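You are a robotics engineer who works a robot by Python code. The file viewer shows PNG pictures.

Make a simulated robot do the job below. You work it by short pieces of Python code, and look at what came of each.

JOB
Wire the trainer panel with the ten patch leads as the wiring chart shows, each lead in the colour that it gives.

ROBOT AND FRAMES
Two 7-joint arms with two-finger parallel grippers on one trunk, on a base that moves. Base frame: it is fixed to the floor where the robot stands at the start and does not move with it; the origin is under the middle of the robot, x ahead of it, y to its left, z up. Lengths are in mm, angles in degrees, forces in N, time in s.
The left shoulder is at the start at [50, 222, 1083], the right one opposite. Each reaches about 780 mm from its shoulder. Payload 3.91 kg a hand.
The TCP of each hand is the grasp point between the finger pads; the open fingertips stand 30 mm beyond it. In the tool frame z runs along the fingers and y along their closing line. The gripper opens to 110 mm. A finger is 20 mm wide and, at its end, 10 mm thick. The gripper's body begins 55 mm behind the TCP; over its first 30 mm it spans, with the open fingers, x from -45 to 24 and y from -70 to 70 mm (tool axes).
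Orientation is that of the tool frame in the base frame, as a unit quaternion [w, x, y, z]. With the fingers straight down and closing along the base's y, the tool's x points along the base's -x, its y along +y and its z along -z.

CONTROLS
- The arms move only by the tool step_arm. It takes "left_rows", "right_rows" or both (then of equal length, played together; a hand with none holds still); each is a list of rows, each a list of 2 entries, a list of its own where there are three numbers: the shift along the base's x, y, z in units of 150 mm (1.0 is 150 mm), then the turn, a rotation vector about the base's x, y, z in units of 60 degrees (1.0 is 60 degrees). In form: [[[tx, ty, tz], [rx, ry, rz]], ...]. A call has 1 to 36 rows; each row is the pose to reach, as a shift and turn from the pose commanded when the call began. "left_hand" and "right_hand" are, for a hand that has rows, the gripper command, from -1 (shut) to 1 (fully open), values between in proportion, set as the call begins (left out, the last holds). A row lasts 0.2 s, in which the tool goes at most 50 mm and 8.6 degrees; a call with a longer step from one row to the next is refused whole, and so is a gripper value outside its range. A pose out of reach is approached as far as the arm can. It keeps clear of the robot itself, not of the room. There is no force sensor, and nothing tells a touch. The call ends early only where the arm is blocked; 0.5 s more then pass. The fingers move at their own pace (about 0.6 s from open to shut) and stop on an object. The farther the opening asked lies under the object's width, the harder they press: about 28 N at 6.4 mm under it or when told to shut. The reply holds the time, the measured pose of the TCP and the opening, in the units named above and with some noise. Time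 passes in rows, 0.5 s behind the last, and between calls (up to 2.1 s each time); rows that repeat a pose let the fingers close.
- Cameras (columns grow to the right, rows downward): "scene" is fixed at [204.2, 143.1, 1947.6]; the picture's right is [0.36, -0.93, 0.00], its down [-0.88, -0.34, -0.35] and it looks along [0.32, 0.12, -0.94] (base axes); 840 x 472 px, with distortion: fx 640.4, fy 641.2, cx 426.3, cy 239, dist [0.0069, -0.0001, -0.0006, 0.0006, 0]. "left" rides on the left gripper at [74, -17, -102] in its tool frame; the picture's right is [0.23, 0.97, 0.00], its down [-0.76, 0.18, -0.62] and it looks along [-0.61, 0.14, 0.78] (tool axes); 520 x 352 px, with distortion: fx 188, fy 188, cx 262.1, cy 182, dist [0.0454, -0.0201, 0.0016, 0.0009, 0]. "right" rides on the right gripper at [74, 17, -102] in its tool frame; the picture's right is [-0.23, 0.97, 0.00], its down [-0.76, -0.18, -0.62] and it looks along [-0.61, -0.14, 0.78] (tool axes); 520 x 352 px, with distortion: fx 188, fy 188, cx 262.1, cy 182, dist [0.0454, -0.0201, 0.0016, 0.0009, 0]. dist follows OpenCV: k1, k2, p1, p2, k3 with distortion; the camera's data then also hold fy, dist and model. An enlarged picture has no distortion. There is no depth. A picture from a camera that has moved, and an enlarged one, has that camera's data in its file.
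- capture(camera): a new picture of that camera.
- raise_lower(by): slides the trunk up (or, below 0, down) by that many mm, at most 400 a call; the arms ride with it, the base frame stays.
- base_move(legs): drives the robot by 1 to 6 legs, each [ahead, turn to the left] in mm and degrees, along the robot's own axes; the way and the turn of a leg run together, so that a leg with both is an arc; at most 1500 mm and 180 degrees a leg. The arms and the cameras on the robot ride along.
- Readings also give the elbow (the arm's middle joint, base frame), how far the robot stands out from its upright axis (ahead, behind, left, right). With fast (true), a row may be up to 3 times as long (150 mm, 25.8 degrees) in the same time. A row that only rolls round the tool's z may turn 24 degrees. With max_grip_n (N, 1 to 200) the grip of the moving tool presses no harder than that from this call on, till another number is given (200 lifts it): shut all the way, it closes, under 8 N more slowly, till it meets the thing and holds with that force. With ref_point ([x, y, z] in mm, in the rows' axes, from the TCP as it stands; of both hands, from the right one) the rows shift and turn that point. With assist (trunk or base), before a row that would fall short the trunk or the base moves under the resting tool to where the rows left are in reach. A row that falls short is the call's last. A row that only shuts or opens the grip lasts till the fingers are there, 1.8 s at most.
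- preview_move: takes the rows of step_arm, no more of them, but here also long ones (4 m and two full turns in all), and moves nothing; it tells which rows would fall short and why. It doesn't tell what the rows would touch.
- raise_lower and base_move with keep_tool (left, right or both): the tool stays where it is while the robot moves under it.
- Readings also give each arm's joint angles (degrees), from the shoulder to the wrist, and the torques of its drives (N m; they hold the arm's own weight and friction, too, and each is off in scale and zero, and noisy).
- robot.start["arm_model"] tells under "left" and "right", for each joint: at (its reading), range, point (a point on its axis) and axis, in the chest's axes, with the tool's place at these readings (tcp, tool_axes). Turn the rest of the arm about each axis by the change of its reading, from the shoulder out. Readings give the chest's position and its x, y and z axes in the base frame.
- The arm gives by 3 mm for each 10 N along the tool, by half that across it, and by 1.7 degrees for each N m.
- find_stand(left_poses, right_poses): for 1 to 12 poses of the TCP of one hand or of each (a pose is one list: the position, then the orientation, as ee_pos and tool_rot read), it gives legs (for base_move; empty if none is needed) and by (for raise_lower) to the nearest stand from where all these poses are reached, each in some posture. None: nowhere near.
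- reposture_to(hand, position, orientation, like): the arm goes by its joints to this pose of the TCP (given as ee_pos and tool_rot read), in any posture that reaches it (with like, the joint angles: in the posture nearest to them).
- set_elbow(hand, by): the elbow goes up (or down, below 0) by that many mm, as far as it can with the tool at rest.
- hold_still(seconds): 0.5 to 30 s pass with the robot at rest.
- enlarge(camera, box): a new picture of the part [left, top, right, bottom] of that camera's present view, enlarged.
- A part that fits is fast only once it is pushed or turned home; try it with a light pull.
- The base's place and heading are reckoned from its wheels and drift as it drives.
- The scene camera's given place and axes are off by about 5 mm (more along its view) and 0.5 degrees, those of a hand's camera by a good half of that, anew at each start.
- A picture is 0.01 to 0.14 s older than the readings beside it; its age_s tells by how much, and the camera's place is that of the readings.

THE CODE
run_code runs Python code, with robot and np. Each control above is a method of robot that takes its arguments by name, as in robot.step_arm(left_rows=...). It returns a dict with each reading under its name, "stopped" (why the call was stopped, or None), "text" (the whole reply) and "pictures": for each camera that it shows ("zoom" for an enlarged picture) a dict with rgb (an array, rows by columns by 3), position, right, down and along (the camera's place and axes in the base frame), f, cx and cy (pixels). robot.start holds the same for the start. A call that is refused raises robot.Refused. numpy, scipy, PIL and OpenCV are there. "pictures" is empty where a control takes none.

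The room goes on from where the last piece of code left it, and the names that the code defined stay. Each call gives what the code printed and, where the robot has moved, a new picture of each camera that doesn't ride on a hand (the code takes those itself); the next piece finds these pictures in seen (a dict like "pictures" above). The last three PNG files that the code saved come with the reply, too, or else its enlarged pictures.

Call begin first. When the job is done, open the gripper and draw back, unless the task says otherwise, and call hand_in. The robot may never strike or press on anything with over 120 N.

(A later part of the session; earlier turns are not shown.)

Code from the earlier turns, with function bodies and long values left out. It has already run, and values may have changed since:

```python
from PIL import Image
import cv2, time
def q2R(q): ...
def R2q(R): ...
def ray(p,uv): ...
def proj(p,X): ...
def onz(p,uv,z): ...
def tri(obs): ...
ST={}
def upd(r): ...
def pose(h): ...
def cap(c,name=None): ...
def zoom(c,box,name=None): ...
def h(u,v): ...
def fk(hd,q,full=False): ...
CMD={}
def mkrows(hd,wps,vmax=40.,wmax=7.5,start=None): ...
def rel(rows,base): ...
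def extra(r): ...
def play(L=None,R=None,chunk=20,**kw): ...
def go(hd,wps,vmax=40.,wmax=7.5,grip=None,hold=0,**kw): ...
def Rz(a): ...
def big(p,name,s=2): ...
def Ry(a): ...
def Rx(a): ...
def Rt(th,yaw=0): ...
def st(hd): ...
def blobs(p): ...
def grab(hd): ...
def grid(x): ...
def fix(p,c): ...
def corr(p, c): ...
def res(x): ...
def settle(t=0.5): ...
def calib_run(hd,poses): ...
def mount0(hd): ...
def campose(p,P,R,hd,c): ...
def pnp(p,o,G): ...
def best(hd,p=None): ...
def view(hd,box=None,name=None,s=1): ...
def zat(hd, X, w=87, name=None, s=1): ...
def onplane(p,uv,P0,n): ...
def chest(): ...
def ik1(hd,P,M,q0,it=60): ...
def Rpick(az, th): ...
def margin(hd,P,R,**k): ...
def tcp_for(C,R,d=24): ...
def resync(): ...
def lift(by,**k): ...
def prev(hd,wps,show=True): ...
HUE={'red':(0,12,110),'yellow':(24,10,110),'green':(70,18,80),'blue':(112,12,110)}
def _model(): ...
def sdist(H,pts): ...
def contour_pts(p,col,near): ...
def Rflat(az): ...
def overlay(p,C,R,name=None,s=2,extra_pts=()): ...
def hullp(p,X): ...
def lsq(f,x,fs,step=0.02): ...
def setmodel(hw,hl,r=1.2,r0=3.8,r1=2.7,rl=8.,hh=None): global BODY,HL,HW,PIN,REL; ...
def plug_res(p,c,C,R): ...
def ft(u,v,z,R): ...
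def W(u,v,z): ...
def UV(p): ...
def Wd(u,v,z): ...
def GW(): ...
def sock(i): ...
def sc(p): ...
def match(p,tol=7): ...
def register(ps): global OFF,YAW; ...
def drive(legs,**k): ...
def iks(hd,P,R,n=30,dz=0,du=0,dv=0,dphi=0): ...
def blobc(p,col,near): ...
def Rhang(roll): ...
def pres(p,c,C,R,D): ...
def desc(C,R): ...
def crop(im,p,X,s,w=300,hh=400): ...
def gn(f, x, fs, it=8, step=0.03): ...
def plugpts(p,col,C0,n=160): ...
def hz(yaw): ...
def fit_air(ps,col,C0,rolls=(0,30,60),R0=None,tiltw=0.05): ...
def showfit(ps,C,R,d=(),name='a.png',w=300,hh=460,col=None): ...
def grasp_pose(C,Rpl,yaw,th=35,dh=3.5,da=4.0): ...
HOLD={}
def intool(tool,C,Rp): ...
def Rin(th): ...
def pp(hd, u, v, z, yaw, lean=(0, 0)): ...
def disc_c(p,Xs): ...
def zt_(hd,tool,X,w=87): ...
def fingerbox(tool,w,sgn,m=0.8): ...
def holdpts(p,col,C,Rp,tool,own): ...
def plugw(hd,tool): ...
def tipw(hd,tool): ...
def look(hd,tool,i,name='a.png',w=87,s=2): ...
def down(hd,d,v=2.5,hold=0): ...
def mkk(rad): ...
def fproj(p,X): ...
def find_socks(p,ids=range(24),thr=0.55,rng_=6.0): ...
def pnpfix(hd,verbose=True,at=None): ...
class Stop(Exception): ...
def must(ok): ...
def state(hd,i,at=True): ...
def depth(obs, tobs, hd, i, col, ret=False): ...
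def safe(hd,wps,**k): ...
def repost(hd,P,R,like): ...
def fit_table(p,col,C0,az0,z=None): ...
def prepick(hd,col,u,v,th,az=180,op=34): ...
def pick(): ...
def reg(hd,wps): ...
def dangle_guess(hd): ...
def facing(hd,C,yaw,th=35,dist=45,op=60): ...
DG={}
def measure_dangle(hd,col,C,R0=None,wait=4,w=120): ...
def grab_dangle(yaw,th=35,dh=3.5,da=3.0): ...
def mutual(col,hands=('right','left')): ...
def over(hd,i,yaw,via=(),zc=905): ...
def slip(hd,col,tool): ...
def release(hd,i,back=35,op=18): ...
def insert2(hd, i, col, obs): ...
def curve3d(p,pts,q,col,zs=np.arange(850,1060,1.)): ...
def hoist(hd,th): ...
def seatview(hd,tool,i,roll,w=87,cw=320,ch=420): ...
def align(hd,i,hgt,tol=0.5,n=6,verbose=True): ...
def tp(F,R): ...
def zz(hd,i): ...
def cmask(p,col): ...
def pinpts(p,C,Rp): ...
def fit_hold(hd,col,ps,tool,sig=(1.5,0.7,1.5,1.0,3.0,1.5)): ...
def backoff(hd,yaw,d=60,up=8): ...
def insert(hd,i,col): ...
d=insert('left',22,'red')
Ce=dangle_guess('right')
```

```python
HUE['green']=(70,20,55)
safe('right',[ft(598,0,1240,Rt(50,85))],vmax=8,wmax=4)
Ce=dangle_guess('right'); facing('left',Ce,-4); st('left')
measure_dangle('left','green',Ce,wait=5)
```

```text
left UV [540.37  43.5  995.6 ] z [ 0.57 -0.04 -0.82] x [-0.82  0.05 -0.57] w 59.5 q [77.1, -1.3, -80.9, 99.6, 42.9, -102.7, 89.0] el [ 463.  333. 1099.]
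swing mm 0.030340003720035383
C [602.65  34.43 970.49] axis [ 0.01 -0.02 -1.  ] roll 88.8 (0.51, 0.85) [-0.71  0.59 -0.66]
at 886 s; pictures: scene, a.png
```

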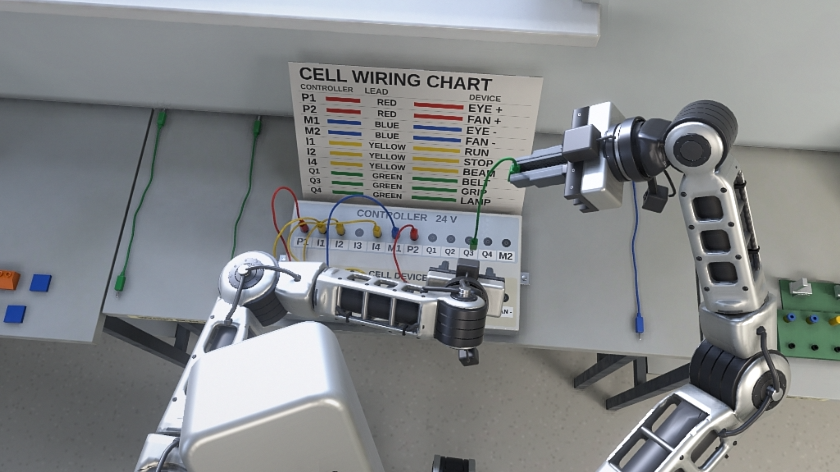

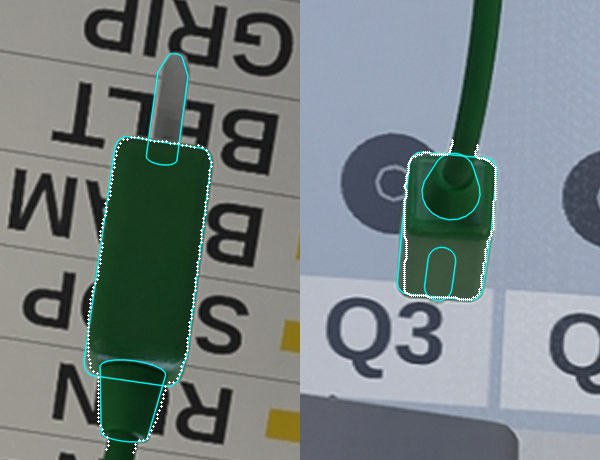

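```python
def grab_dangle(yaw,th=35,dh=3.2,da=2.8):
    hd,col,Cp,Rpl=DG['hd'],DG['col'],DG['C'],DG['R']; Pg,Rg,hh=grasp_pose(Cp,Rpl,yaw,th,dh,da)
    safe(hd,[(Pg-22*hh,Rg)],vmax=10,grip=36); settle(1)
    pz=zat(hd,Cp,w=110); C2,R2,cost,d=fit_air([pz],col,Cp,rolls=(0,),R0=Rpl)
    v=Cp-pz['position']; v/=np.linalg.norm(v); e=C2-Cp; e-=v*(e@v); print('shift across view',e,cost)
    if np.linalg.norm(e)>3.5: showfit([pz],C2,R2,col=col); raise Stop('plug moved')
    Cp=Cp+0.6*e; Pg,Rg,hh=grasp_pose(Cp,Rpl,yaw,th,dh,da)
    safe(hd,[(Pg,Rg)],vmax=8); settle(0.5)
    go(hd,[(Pg,Rg)],grip=0,hold=3); w=ST[hd+'_gripper_width']; print('width',w)
    c=intool((Pg,Rg),Cp,Rpl)[0]; HOLD[hd]=(c+[0,0.6,0],Rin(th))
    if not 9<w<13: raise Stop('grip')
grab_dangle(-1)
safe('right',[pp('right',605,-20,1130,70)],vmax=20)
safe('left',[pp('left',595,85,935,-33)],vmax=15)
safe('right',[pp('right',620,-10,935,55)],vmax=20)
mutual('green')
```

```text
shift across view [-0.38  0.85 -0.11] (0.19, 0.96)
width 10.8
pnp left [[3, 4, 6, 7, 8, 9, 10, 11, 20, 21, 22, 23], [6, 7, 8, 9, 10, 11], [7, 8, 9, 10]] [-1.38  0.37  0.27  0.05  0.05  0.02] rms 0.24
pnp right [[8, 9, 10, 11, 18, 19, 20], [2, 3, 4, 5, 6, 7, 8, 9, 10, 11], [7, 8, 9]] [-0.45  1.07  0.52 -0.14  0.33 -0.04] rms 0.19
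hold right n [179, 190] dx [-0.27  0.4   0.15  1.53 -0.16  1.15] inl 0.65 pin [[0.15, -0.05], [-0.3]]
    [-0.53  0.9  31.31]
hold left n [88, 111] dx [ 0.86 -0.22 -0.87 -0.44  0.77 -0.15] inl 0.84 pin [[-0.0, 0.1], [-0.0, -0.0]]
    [ 1.87  0.38 25.  ]
at 897 s; pictures: scene, a.png
```

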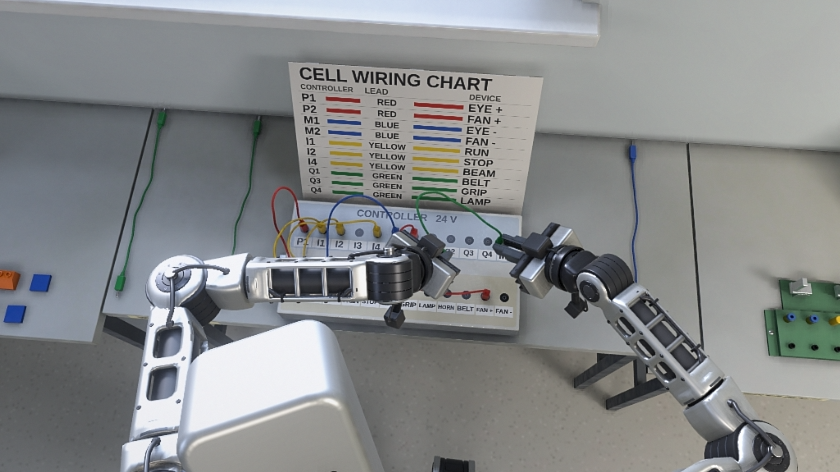

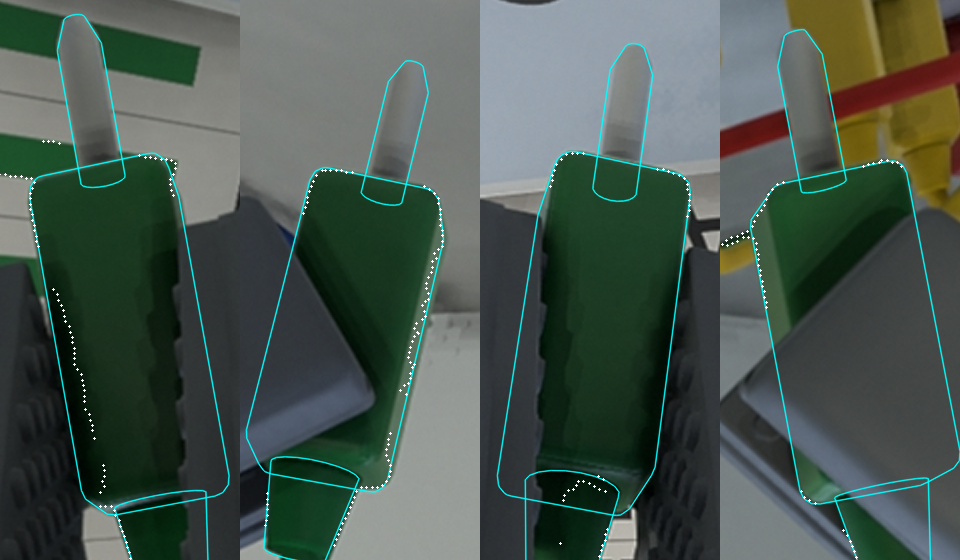

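```python
def cmask(p,col):
    hsv=cv2.cvtColor(cv2.GaussianBlur(p['rgb'],(0,0),0.7),cv2.COLOR_RGB2HSV).astype(int); h0,dh,sm=HUE[col]
    if 'hand' not in p: sm={'blue':75,'green':50}.get(col,sm)
    d=np.abs((hsv[...,0]-h0+90)%180-90)
    return ((d<=dh)&(hsv[...,1]>sm)&(hsv[...,2]>(12 if col=='green' else 25))).astype(np.uint8)
fit_hold.__defaults__=((1.5,0.4,1.5,0.25,2.0,0.3),)
HOLD['right']=(HOLD['right'][0],Rx(0.3)*Rin(50.3))
mutual('green')
```

```text
pnp left [[3, 4, 6, 7, 8, 9, 10, 11, 20, 21, 22, 23], [6, 7, 8, 9, 10, 11], [7, 8, 9, 10]] [-1.37  0.36  0.28  0.06  0.05  0.02] rms 0.24
pnp right [[8, 9, 10, 11, 18, 19, 20], [2, 3, 4, 5, 6, 7, 8, 9, 10, 11], [7, 8, 9]] [-0.44  1.04  0.47 -0.14  0.34 -0.03] rms 0.18
hold right n [127, 190] dx [-0.02  0.01 -0.01  0.07 -1.1   0.1 ] inl 0.7 pin [[0.15, -0.05], [-0.15, -0.05]]
    [-0.55  0.91 31.3 ]
hold left n [63, 114] dx [-0.   -0.06 -0.    0.01  0.04 -0.04] inl 0.92 pin [[0.1, 0.25], [-0.0, -0.0]]
    [ 1.87  0.32 25.  ]
at 898 s; pictures: scene, a.png
```

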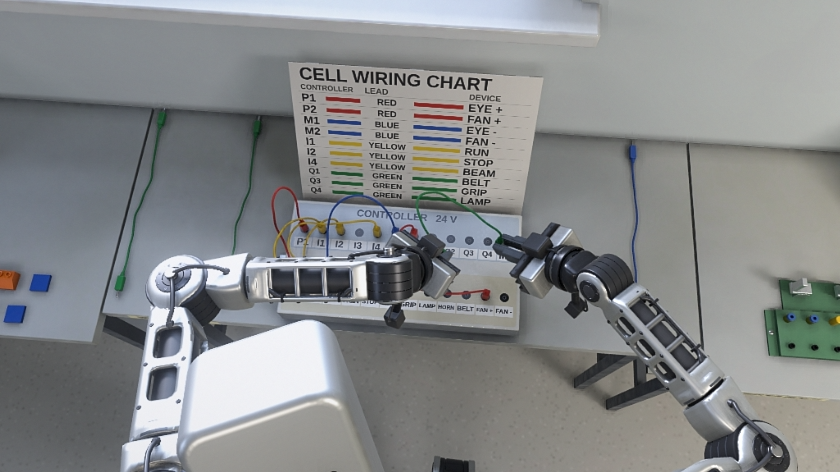

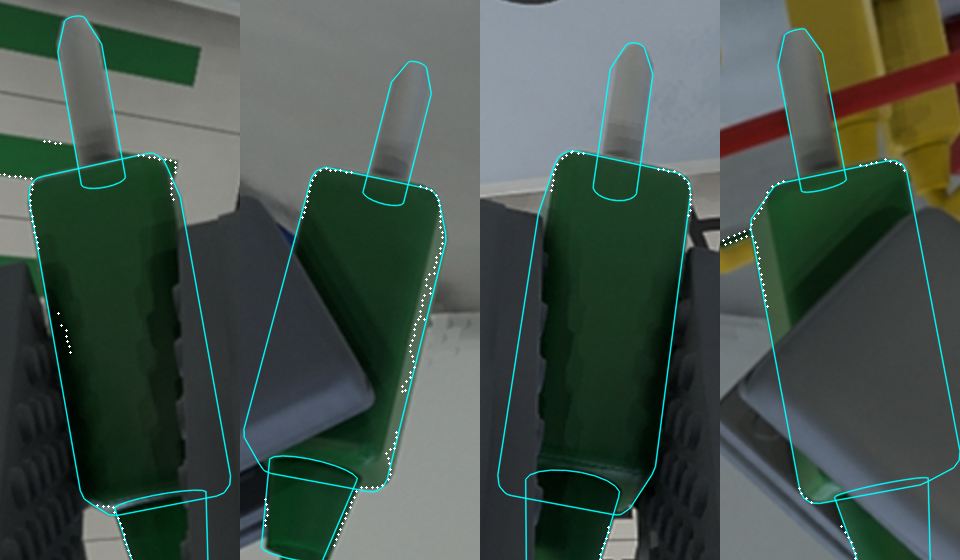

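```python
HOLD['right']=(HOLD['right'][0],Rx(0.3)*Rin(49.7))
safe('left',[pp('left',580,85,955,-30),pp('left',490,75,955,-25)],vmax=15)
tool=over('right',7,85,via=[pp('right',652,30,900,85)],zc=890)
d=insert('right',7,'green')
```

```text
right UV [653.11  82.75 898.8 ] z [ 0.06  0.76 -0.65] x [-0.06 -0.65 -0.76] w 11.2 q [61.3, 29.4, -68.3, 70.4, 107.4, -59.2, -63.2] el [ 397. -212. 1046.]
pnp right [[6, 7, 8, 9, 18, 19, 20], [7, 8, 9], [7, 8]] [ 0.5   0.94 -0.15 -0.28  0.18 -0.05] rms 0.32
  err [[-0.57, -0.65, -2.3], [0.49, -0.61, -0.16], [-0.24, 0.1, -0.11]] tilt [ 0.3  -0.26]
cmd 4.5 tip [ 0.01  0.52 -3.24] by readings 2.9 slip 0.1
cmd 11 tip [ 0.02  0.5  -8.35] by readings 9.1 slip 0.1
cmd 18 tip [  0.05   0.58 -13.84] by readings 14.1 slip 2.0
cmd 20 tip [  0.09   0.63 -13.87] by readings 14.1 slip 1.9
cmd 12.5 tip [  0.02   0.46 -13.77] by readings 13.8 slip 1.9
cmd 18.5 tip [  0.07   0.46 -13.79] by readings 14.0 slip 2.1
at 915 s; pictures: scene, a.png
```

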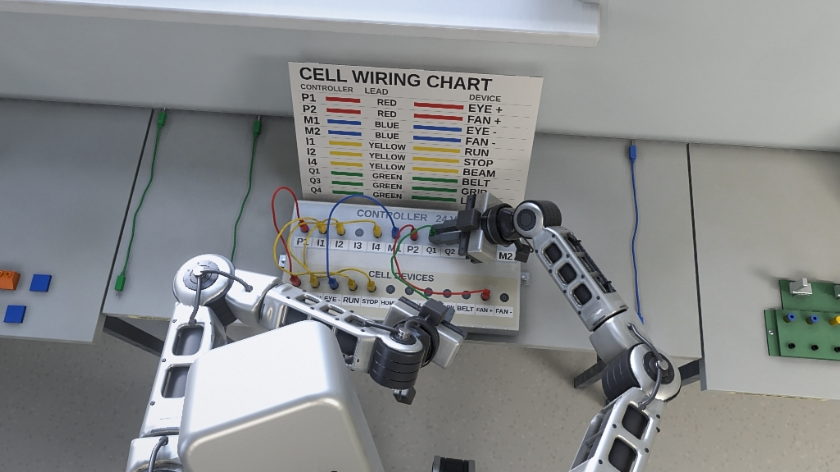

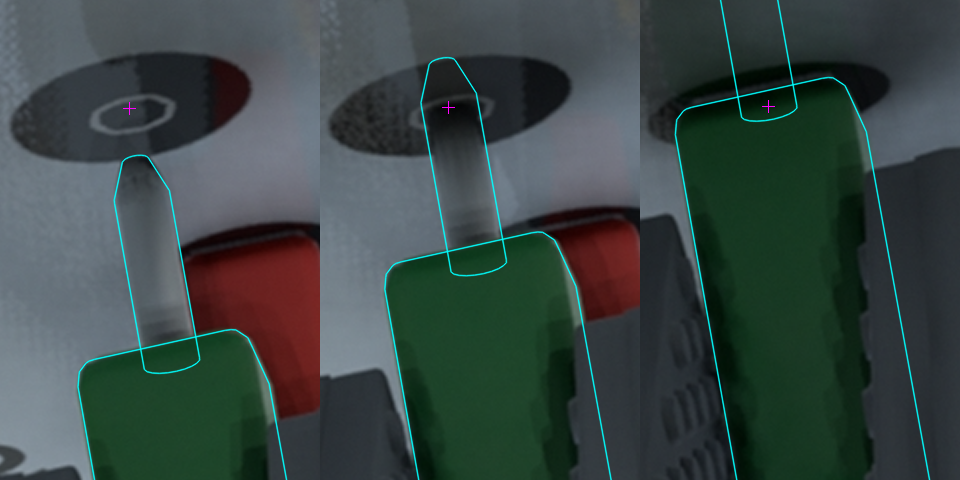

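```python
release('right',7,back=10); backoff('right',85,70)
safe('right',[ft(620,-70,920,Rt(45,85)),ft(580,-110,900,Rt(45,88))],vmax=20); go('right',[CMD['right']],grip=110)
s0=sock(21)
safe('left',[pp('left',490,s0[1],930,-8),pp('left',497,s0[1],882,-5)],vmax=10); settle(1)
pl=view('left',box=[130,40,400,223],name='b.png',s=2)
pr=view('right',box=[130,40,400,223],name='c.png',s=2)
```

```text
at 926 s; pictures: scene, b.png, c.png
```

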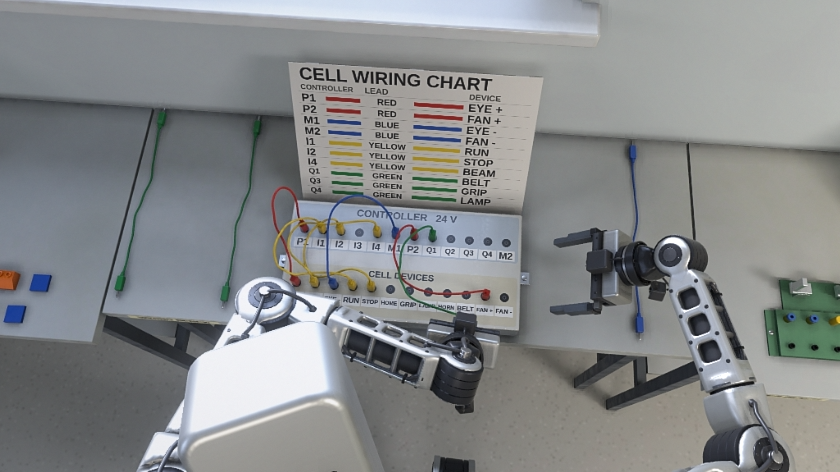

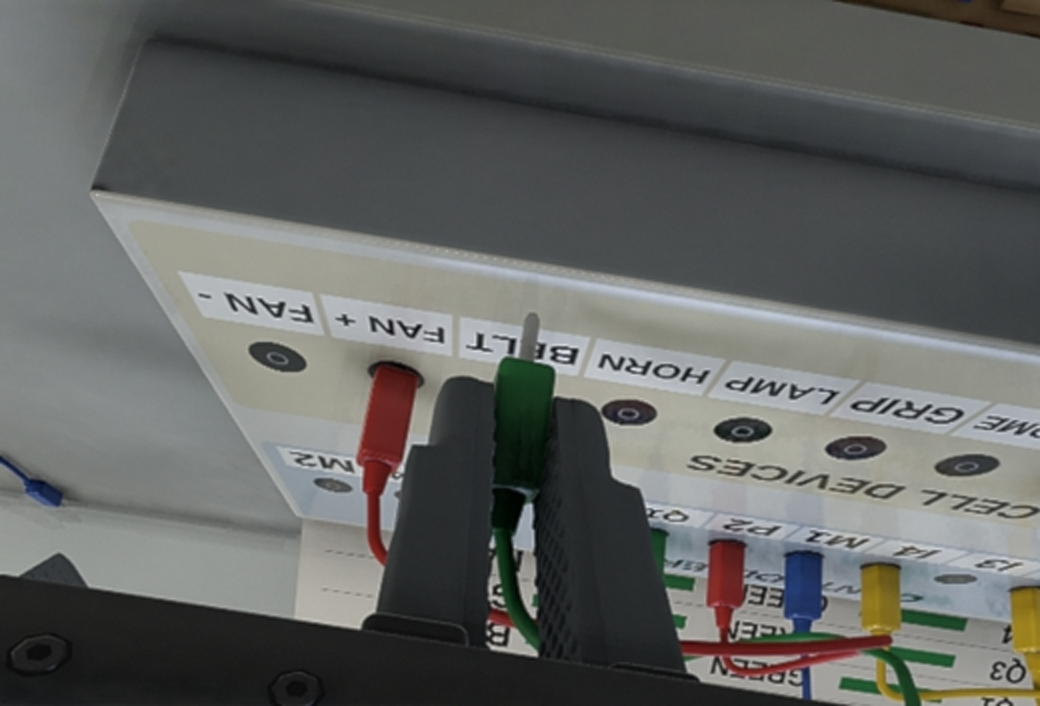

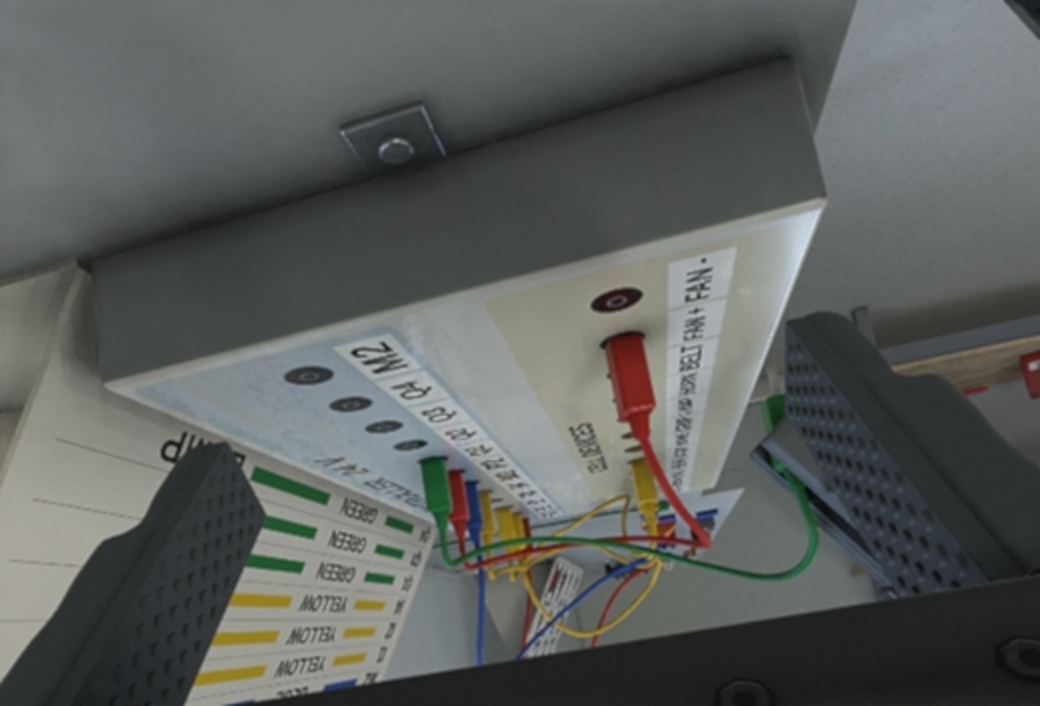

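```python
def slide_in(hd,i,yaw):
    s0=sock(i); w=[pp(hd,s0[0]-20,s0[1],879,yaw),pp(hd,s0[0],s0[1],878,yaw)]
    r=prev(hd,w+[pp(hd,s0[0],s0[1],852,yaw)],False)
    if 'every row is in reach' not in r['text']: print(r['text']); raise Stop('preview')
    must(go(hd,w,vmax=6)); settle(); return align(hd,i,3.5)
tool=slide_in('left',21,-3)
d=insert('left',21,'green')
pr=view('right',box=[130,40,400,223],name='c.png',s=2)
```

```text
pnp left [[16, 17, 18, 19, 20, 21, 22, 23], [5, 6, 7, 11, 19, 20, 21, 22, 23], [20, 21]] [-0.99 -0.63  0.23  0.11  0.19 -0.05] rms 0.21
  err [[2.25, 0.1, -1.29], [-0.3, -0.05, -0.74]] tilt [-0.17 -0.32]
cmd 4.5 tip [-0.53 -0.15 -3.13] by readings 3.1 slip 0.1
cmd 11 tip [-0.55 -0.13 -7.76] by readings 7.3 slip 0.3
cmd 18 tip [ -0.48  -0.09 -13.19] by readings 13.1 slip 0.6
cmd 20 tip [ -0.41  -0.14 -13.23] by readings 13.2 slip 0.5
cmd 12.5 tip [ -0.53  -0.1  -13.19] by readings 13.1 slip 0.5
cmd 18.5 tip [ -0.47  -0.14 -13.21] by readings 13.2 slip 1.5
at 939 s; pictures: scene, a.png, c.png
```

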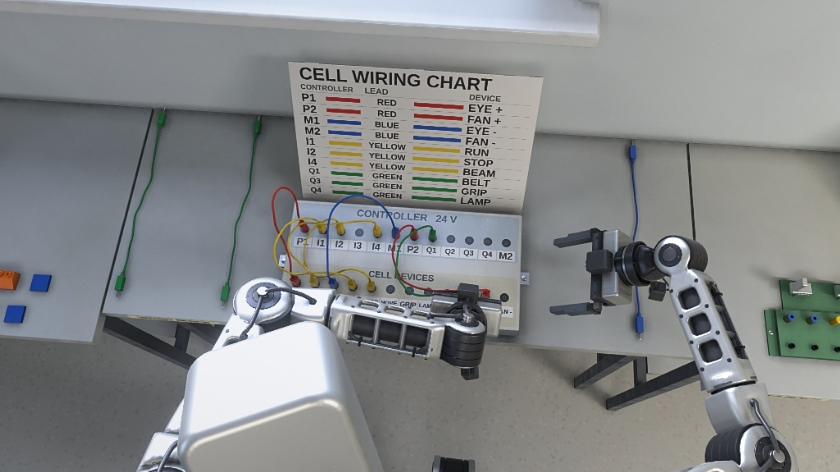

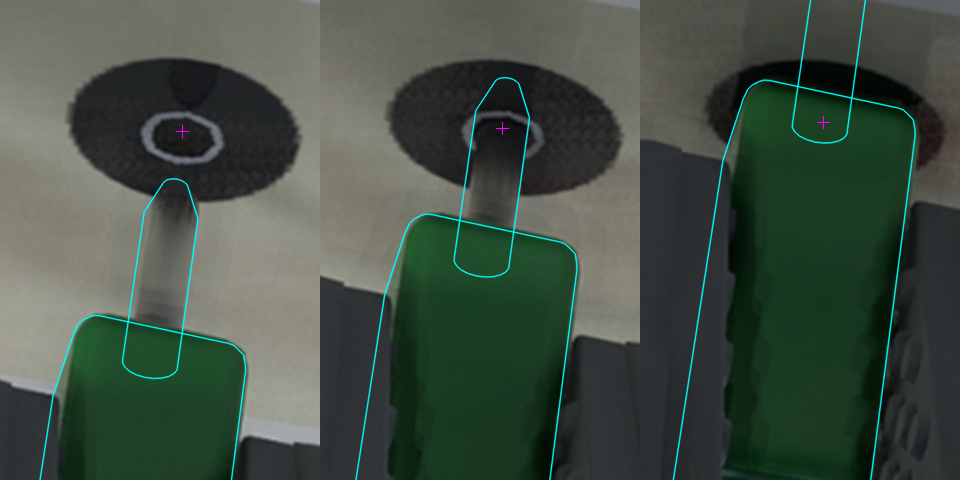

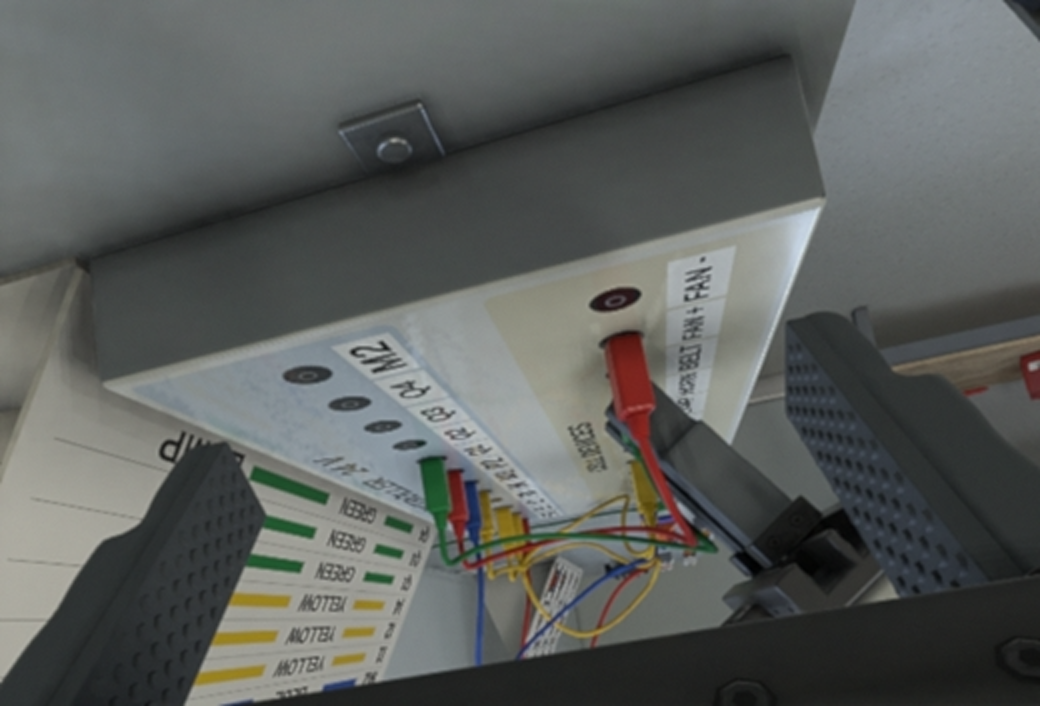

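```python
release('left',21,back=6,op=17); backoff('left',-3,50,5)
safe('left',[ft(480,50,890,Rt(28,-10))],vmax=10); go('left',[CMD['left']],grip=110,hold=3); settle()
tl=pnpfix('left',at=GW()[20])
Image.fromarray(np.hstack([seatview('left',tl,i,r,100,220,440) for i,r in((22,-15),(21,-3),(7,85),(6,80),(5,80))])).save('a.png')
pl=view('left',box=[130,40,400,223],name='b.png',s=2)
```

```text
pnp left [[16, 17, 18, 19, 20, 21, 22, 23], [6, 7, 8, 9, 10, 11, 17, 19, 20, 21, 22, 23], [19, 20, 21]] [-1.49 -0.45  0.26  0.08 -0.03 -0.12] rms 0.23
at 945 s; pictures: scene, a.png, b.png
```

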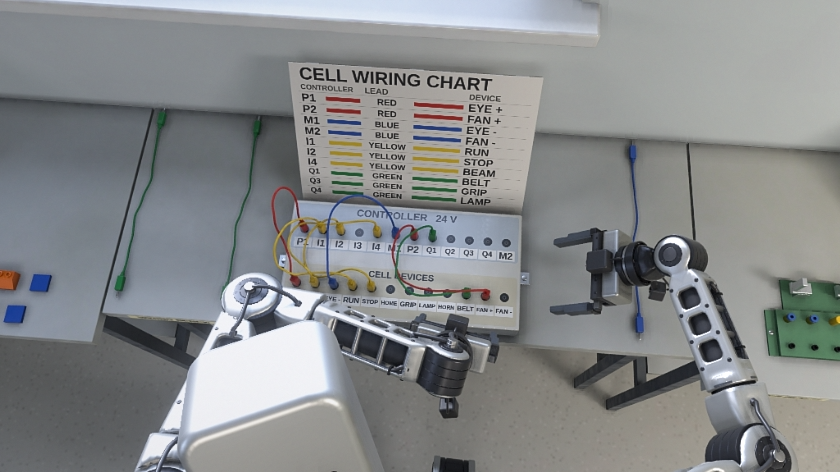

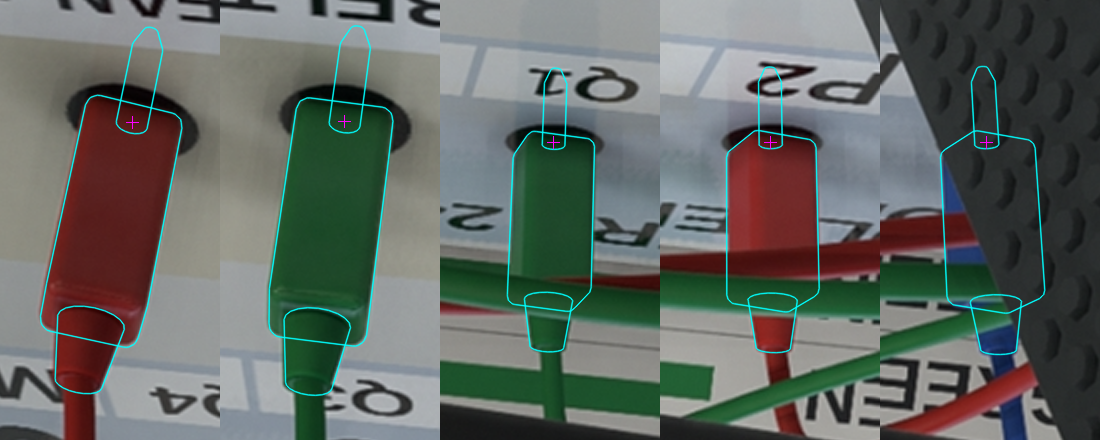

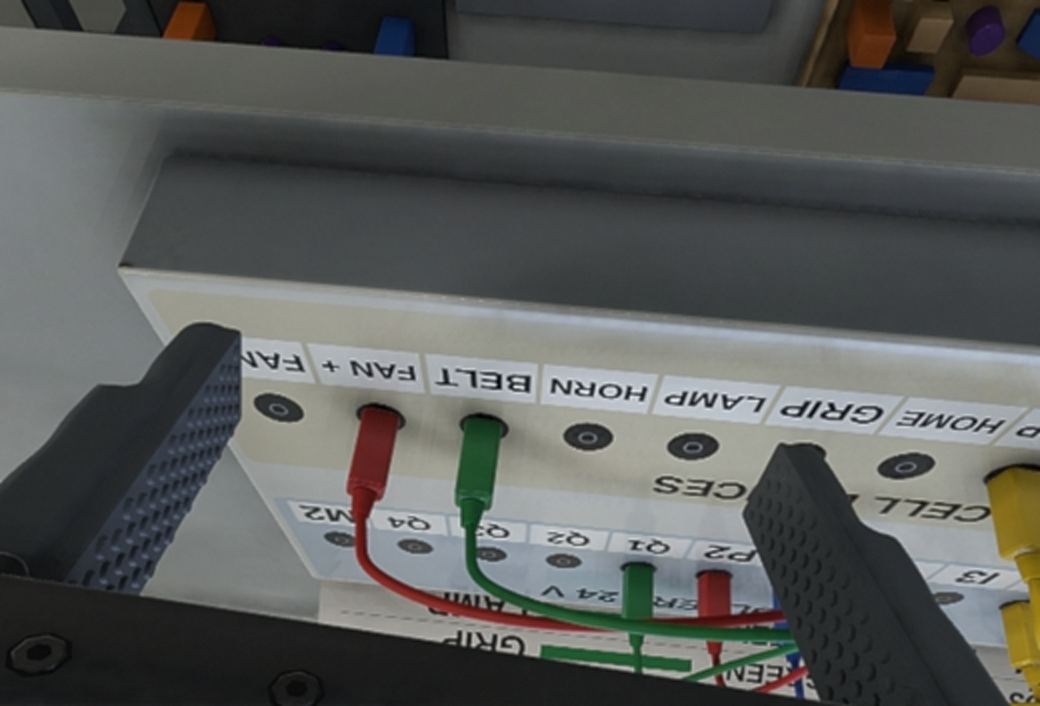

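```python
safe('left',[ft(470,100,950,Rt(28,-25)),ft(490,170,1100,Rt(30,-35)),ft(540,350,1100,Rt(20,-30)),ft(500,490,1020,Rt(10,0))],grip=34)
safe('right',[ft(540,-90,1000,Rt(30,50))],grip=60)
drive([[60,0]])
prepick('left','green',528,481,55,op=30)
```

```text
base [ 177.41  147.26 1167.1 ] -1.488673231870301
[527.   480.45 807.07] 180.62884060891798 0.9593023255813954
left UV [546.47 480.42 857.  ] z [-0.57 -0.   -0.82] x [-0.82 -0.    0.57] w 30.4 q [64.8, 57.2, -82.3, 84.5, 94.9, -105.7, 29.9] el [ 403.  598. 1093.]
at 957 s; pictures: scene, a.png
```

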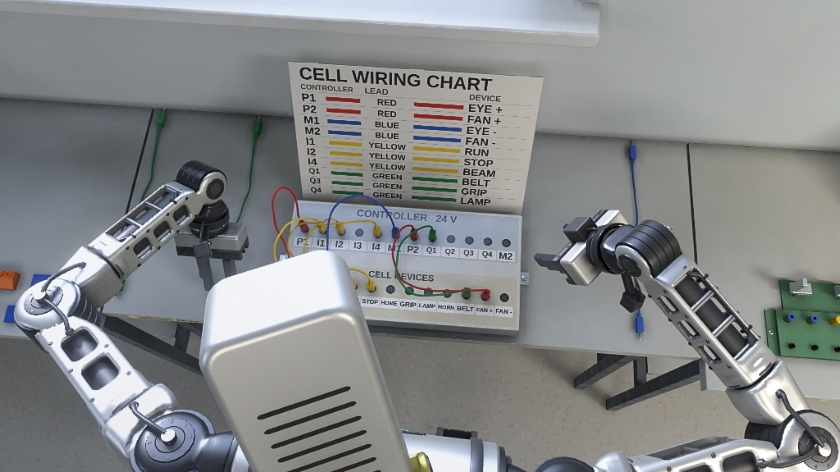

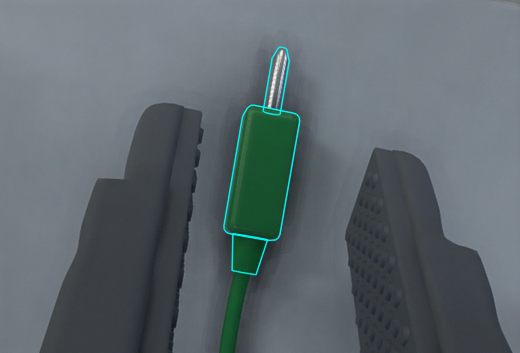

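```python
pick(); hoist('left',55)
drive([[-60,0]])
reg('right',[ft(590,10,970,Rt(12,40)),ft(590,10,960,Rt(25,65))])
safe('right',[ft(580,-40,970,Rt(35,70))])
safe('left',[ft(590,470,1340,Rt(55,-25)),ft(585,75,1340,Rt(55,-40)),ft(570,75,1240,Rt(55,-40))],vmax=16,wmax=3); st('left')
Ce=dangle_guess('left'); facing('right',Ce,70); st('right')
measure_dangle('right','green',Ce)
```

```text
before closing [ 0.83  0.46 31.76] 0.22672461935979982 0.8705882352941177
width 10.7
base [ 117.91  149.02 1167.9 ] -1.488673231870301
register [6, 4] [0.64 0.18 0.01] 0.24 OFF [1.04 1.23 0.  ] YAW 16.3
left UV [ 550.06   90.39 1256.8 ] z [ 0.63 -0.53 -0.57] x [-0.44  0.37 -0.82] w 10.7 q [101.6, 19.9, -61.5, 109.3, 67.9, -82.7, 51.1] el [ 455.  446. 1233.]
right UV [578.9   -8.69 993.5 ] z [ 0.2   0.54 -0.82] x [-0.28 -0.77 -0.58] w 59.7 q [66.2, 53.0, -62.8, 106.5, 92.0, -68.6, -23.8] el [ 334. -307. 1098.]
swing mm 0.03458108467021531
C [608.99  53.15 968.61] axis [-0.01  0.03 -1.  ] roll 61.2 (0.66, 0.78) [ 0.5  -0.03 -0.3 ]
at 993 s; pictures: scene, a.png
```

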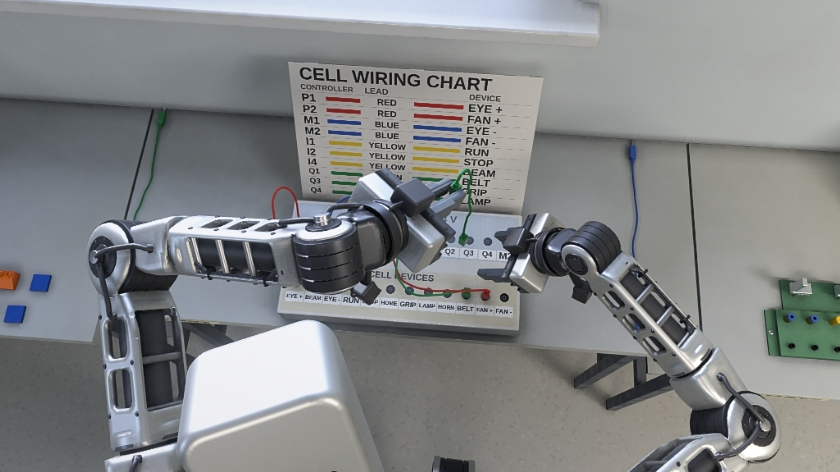

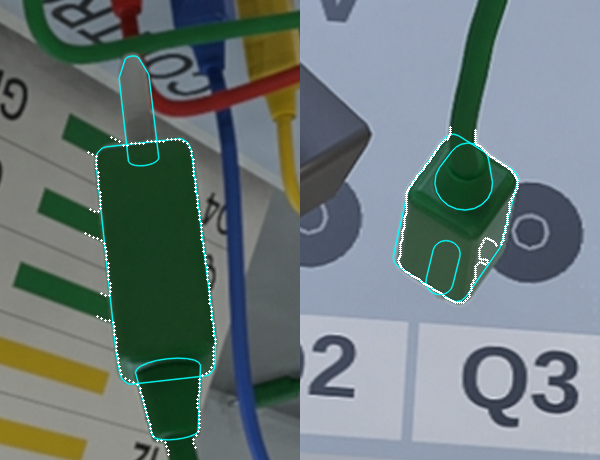

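```python
grab_dangle(61)
safe('left',[pp('left',575,100,1130,-38)],vmax=20)
safe('right',[pp('right',620,-12,942,55)],vmax=15)
safe('left',[pp('left',592,85,1030,-33),pp('left',592,83,945,-33)],vmax=20); st('left')
mutual('green')
```

```text
shift across view [ 0.02 -0.22 -0.51] (0.35, 0.89)
width 10.8
left UV [570.82  93.7  963.1 ] z [ 0.69 -0.45 -0.57] x [-0.48  0.31 -0.82] w 10.7 q [67.8, 24.6, -87.3, 116.7, 18.9, -67.5, 68.9] el [ 434.  469. 1062.]
pnp left [[4, 6, 7, 8, 9, 10, 23], [7, 8, 9], []] [ 0.35 -1.19 -0.07  0.05 -0.01 -0.24] rms 0.2
pnp right [[6, 7, 8, 9, 10, 11, 17, 18, 19], [4, 5, 6, 7, 8, 9, 10, 11], [7, 8, 9, 10]] [-0.04 -0.35  0.32 -0.28  0.36 -0.04] rms 0.2
hold right n [86, 73] dx [ 0.8   0.32 -0.76 -0.04  0.9   0.05] inl 0.82 pin [[-0.1, -0.1], [-0.05, -0.0]]
    [ 1.82  0.92 25.11]
hold left n [93, 246] dx [-0.84 -0.07  0.62 -0.11  0.73  0.06] inl 0.92 pin [[-0.0, -0.0], [0.05, -0.0]]
    [-0.01  0.43 32.38]
at 1005 s; pictures: scene, a.png
```

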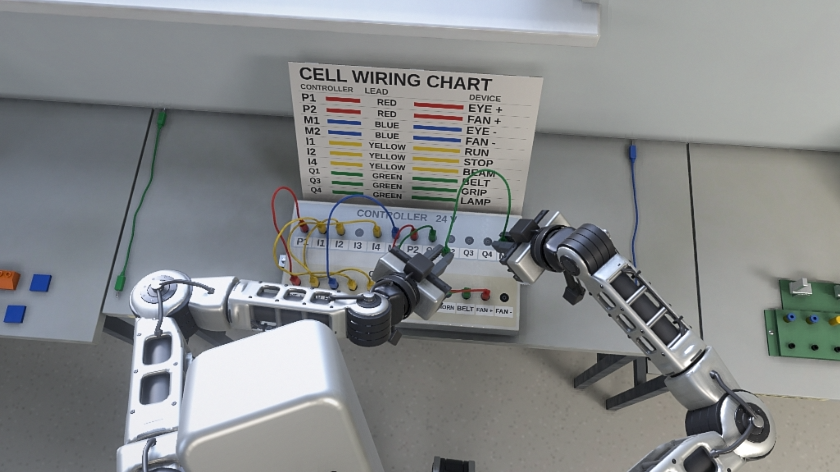

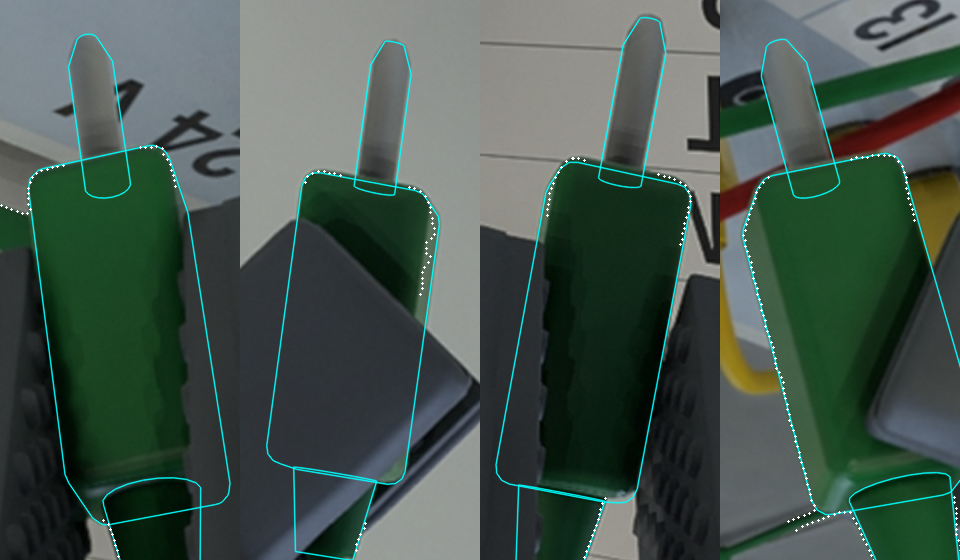

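```python
safe('left',[pp('left',580,90,965,-33),pp('left',497,110,960,-28)],vmax=15)
tool=over('right',9,85,via=[pp('right',654,0,910,85)],zc=890)
d=insert('right',9,'green')
```

```text
right UV [652.15  25.52 900.1 ] z [ 0.06  0.58 -0.81] x [-0.07 -0.81 -0.59] w 10.8 q [63.7, 33.2, -67.2, 72.8, 96.4, -68.8, -56.9] el [ 388. -232. 1059.]
pnp right [[8, 9, 10, 11, 19, 20, 21], [8, 9, 10], [9]] [-0.08  1.33 -0.11 -0.11  0.15 -0.09] rms 0.24
  err [[1.03, -1.06, -2.55], [-0.8, -0.33, 0.81], [0.19, -0.22, 0.88]] tilt [ 0.1  -0.18]
cmd 4.5 tip [-0.16  0.54 -3.14] by readings 2.8 slip 0.0
cmd 11 tip [-0.13  0.67 -7.96] by readings 7.4 slip 0.3
cmd 18 tip [ -0.13   0.53 -13.94] by readings 13.1 slip 1.4
cmd 20 tip [ -0.09   0.6  -13.95] by readings 13.1 slip 1.3
cmd 12.5 tip [ -0.17   0.68 -13.95] by readings 13.0 slip 1.4
cmd 18.5 tip [ -0.09   0.53 -13.97] by readings 13.1 slip 1.4
at 1020 s; pictures: scene, a.png
```

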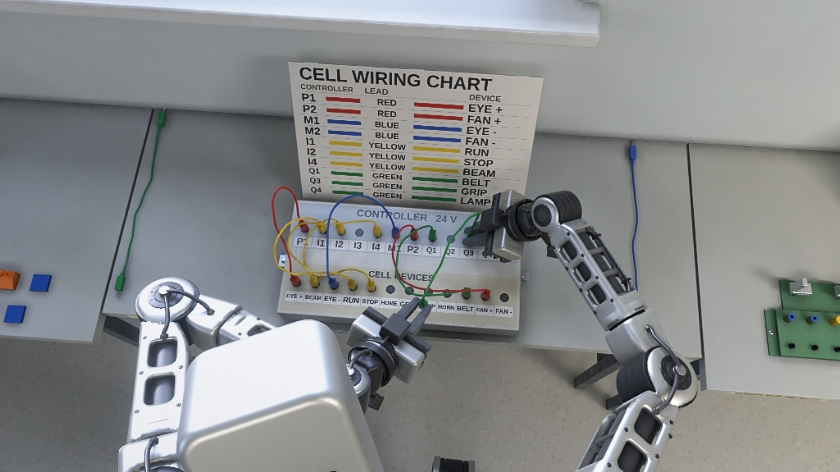

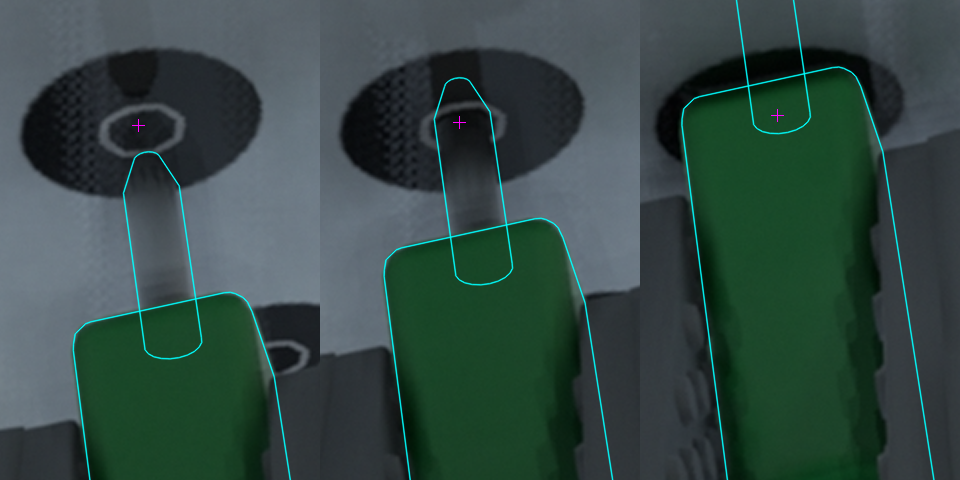

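```python
release('right',9,back=10); backoff('right',85,70)
safe('right',[ft(620,-100,910,Rt(40,85)),ft(580,-110,900,Rt(45,88))],vmax=20); go('right',[CMD['right']],grip=110)
s0=sock(18)
safe('left',[pp('left',497,s0[1]-10,925,-15),pp('left',503,s0[1],882,-10)],vmax=10); settle(1); st('left')
pl=view('left',box=[130,40,400,223],name='b.png',s=2)
pr=view('right',box=[130,40,400,223],name='c.png',s=2)
```

```text
left UV [477.16 143.59 901.8 ] z [ 0.81 -0.14 -0.56] x [-0.55  0.1  -0.83] w 10.7 q [54.4, 20.1, -98.6, 127.4, -4.9, -100.8, 92.0] el [406. 447. 998.]
at 1031 s; pictures: scene, b.png, c.png
```

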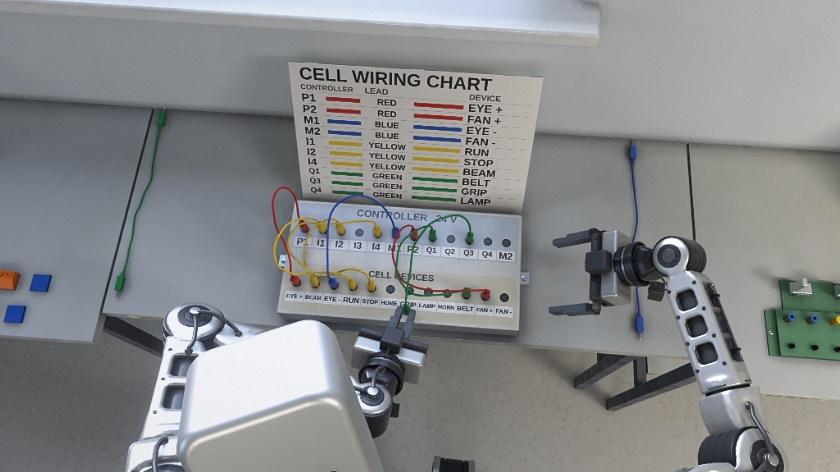

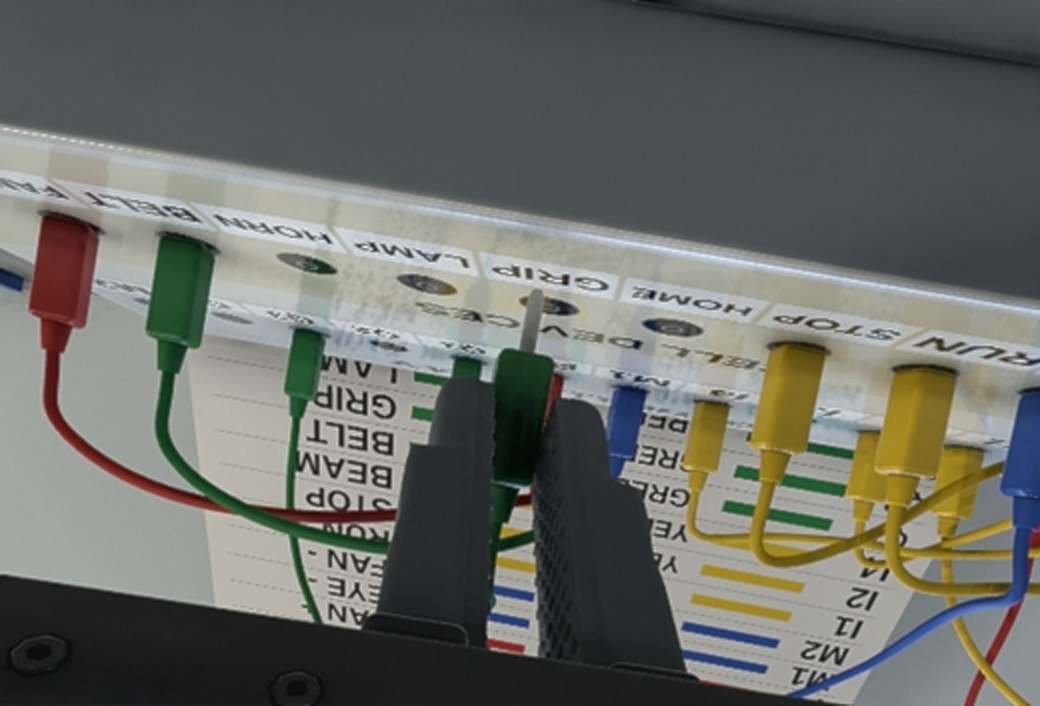

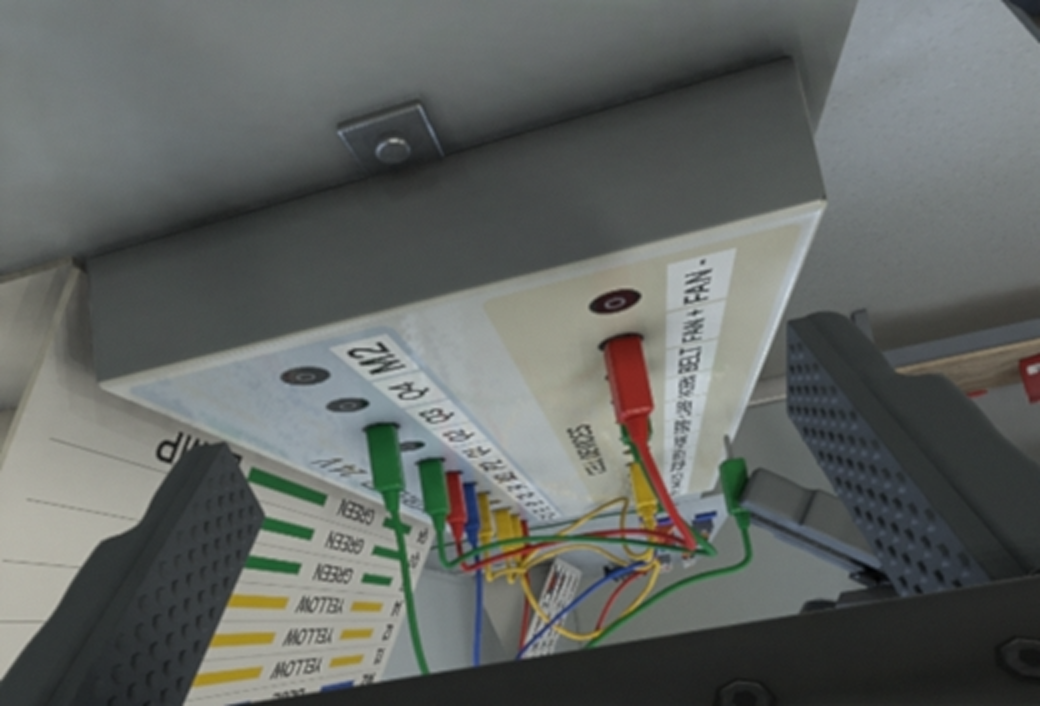

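```python
tool=slide_in('left',18,-10)
d=insert('left',18,'green')
```

```text
pnp left [[16, 17, 18, 19], [4, 5, 7, 8, 9, 16, 17, 18, 19, 20], [7, 18]] [-0.55 -0.44 -0.59  0.1   0.04 -0.1 ] rms 0.2
  err [[0.97, 0.44, -1.52], [0.1, 0.39, -0.48]] tilt [-0.1  -0.04]
cmd 4.5 tip [-0.14  0.09 -3.55] by readings 3.8 slip -0.0
cmd 11 tip [-0.18  0.09 -8.07] by readings 8.5 slip 0.1
cmd 18 tip [ -0.19   0.07 -13.18] by readings 13.5 slip 0.8
cmd 20 tip [  0.11  -0.03 -13.21] by readings 13.7 slip 1.1
cmd 12.5 tip [  0.11  -0.03 -13.25] by readings 13.2 slip 0.8
cmd 18.5 tip [  0.03  -0.03 -13.24] by readings 13.5 slip 1.0
at 1043 s; pictures: scene, a.png
```

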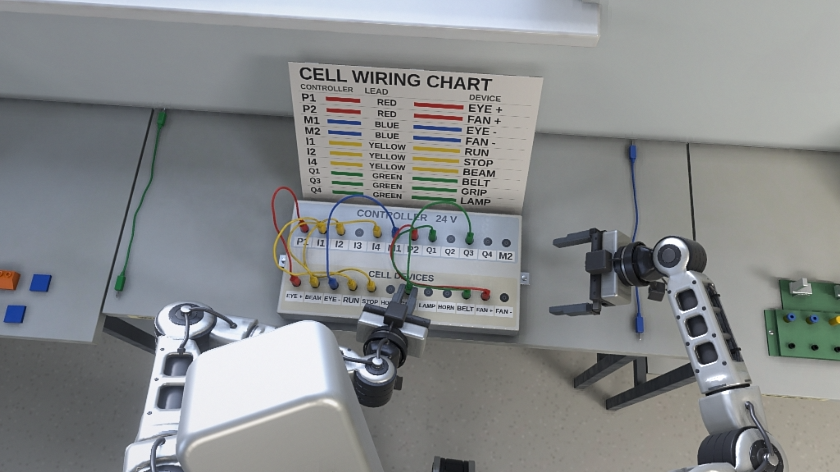

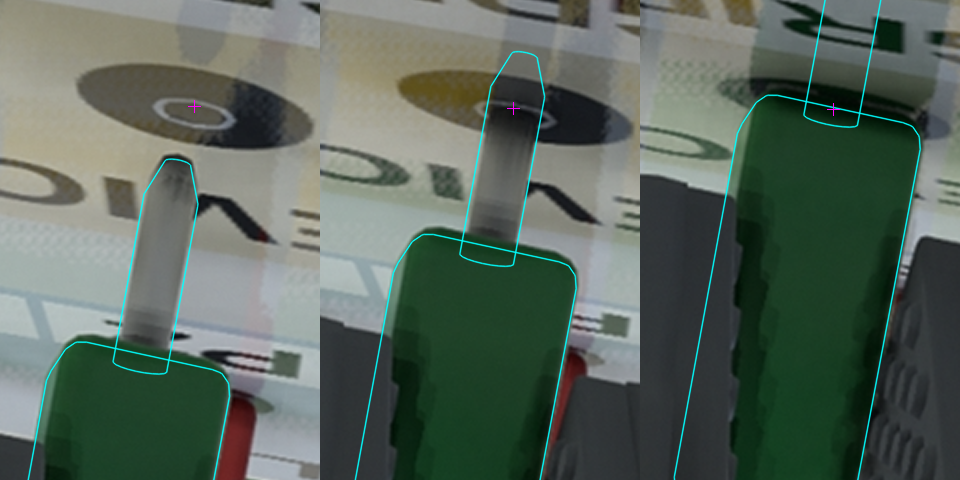

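```python
release('left',18,back=6,op=17); backoff('left',-10,35,4)
safe('left',[ft(485,145,890,Rt(30,-15))],vmax=10); go('left',[CMD['left']],grip=110,hold=3); settle()
tl=pnpfix('left',at=GW()[19])
Image.fromarray(np.hstack([seatview('left',tl,i,r,100,220,440) for i,r in((21,-3),(18,-10),(9,85),(7,85),(5,80))])).save('b.png')
safe('left',[ft(480,150,950,Rt(28,-25)),ft(490,180,1100,Rt(30,-35)),ft(540,350,1100,Rt(20,-30)),ft(490,620,1020,Rt(10,0))],grip=34)
safe('right',[ft(530,-110,1000,Rt(30,50))],grip=60)
drive([[85,0]])
prepick('left','green',528,679,55,op=30)
```

```text
pnp left [[13, 14, 15, 16, 17, 18, 19, 20], [4, 5, 8, 9, 10, 16, 17, 18, 19, 20], [18, 19, 20]] [-0.76 -0.86  0.44  0.01  0.12 -0.25] rms 0.2
base [ 200.94  146.76 1169.1 ] -1.7036337278323952
[528.02 680.87 807.04] 180.8010428225839 0.9294117647058824
left UV [544.66 679.29 859.1 ] z [-0.58 -0.   -0.82] x [-0.82  0.01  0.58] w 30.5 q [54.4, 66.2, -67.3, 59.9, 79.3, -109.1, -6.9] el [ 384.  628. 1093.]
at 1062 s; pictures: scene, b.png, a.png
```

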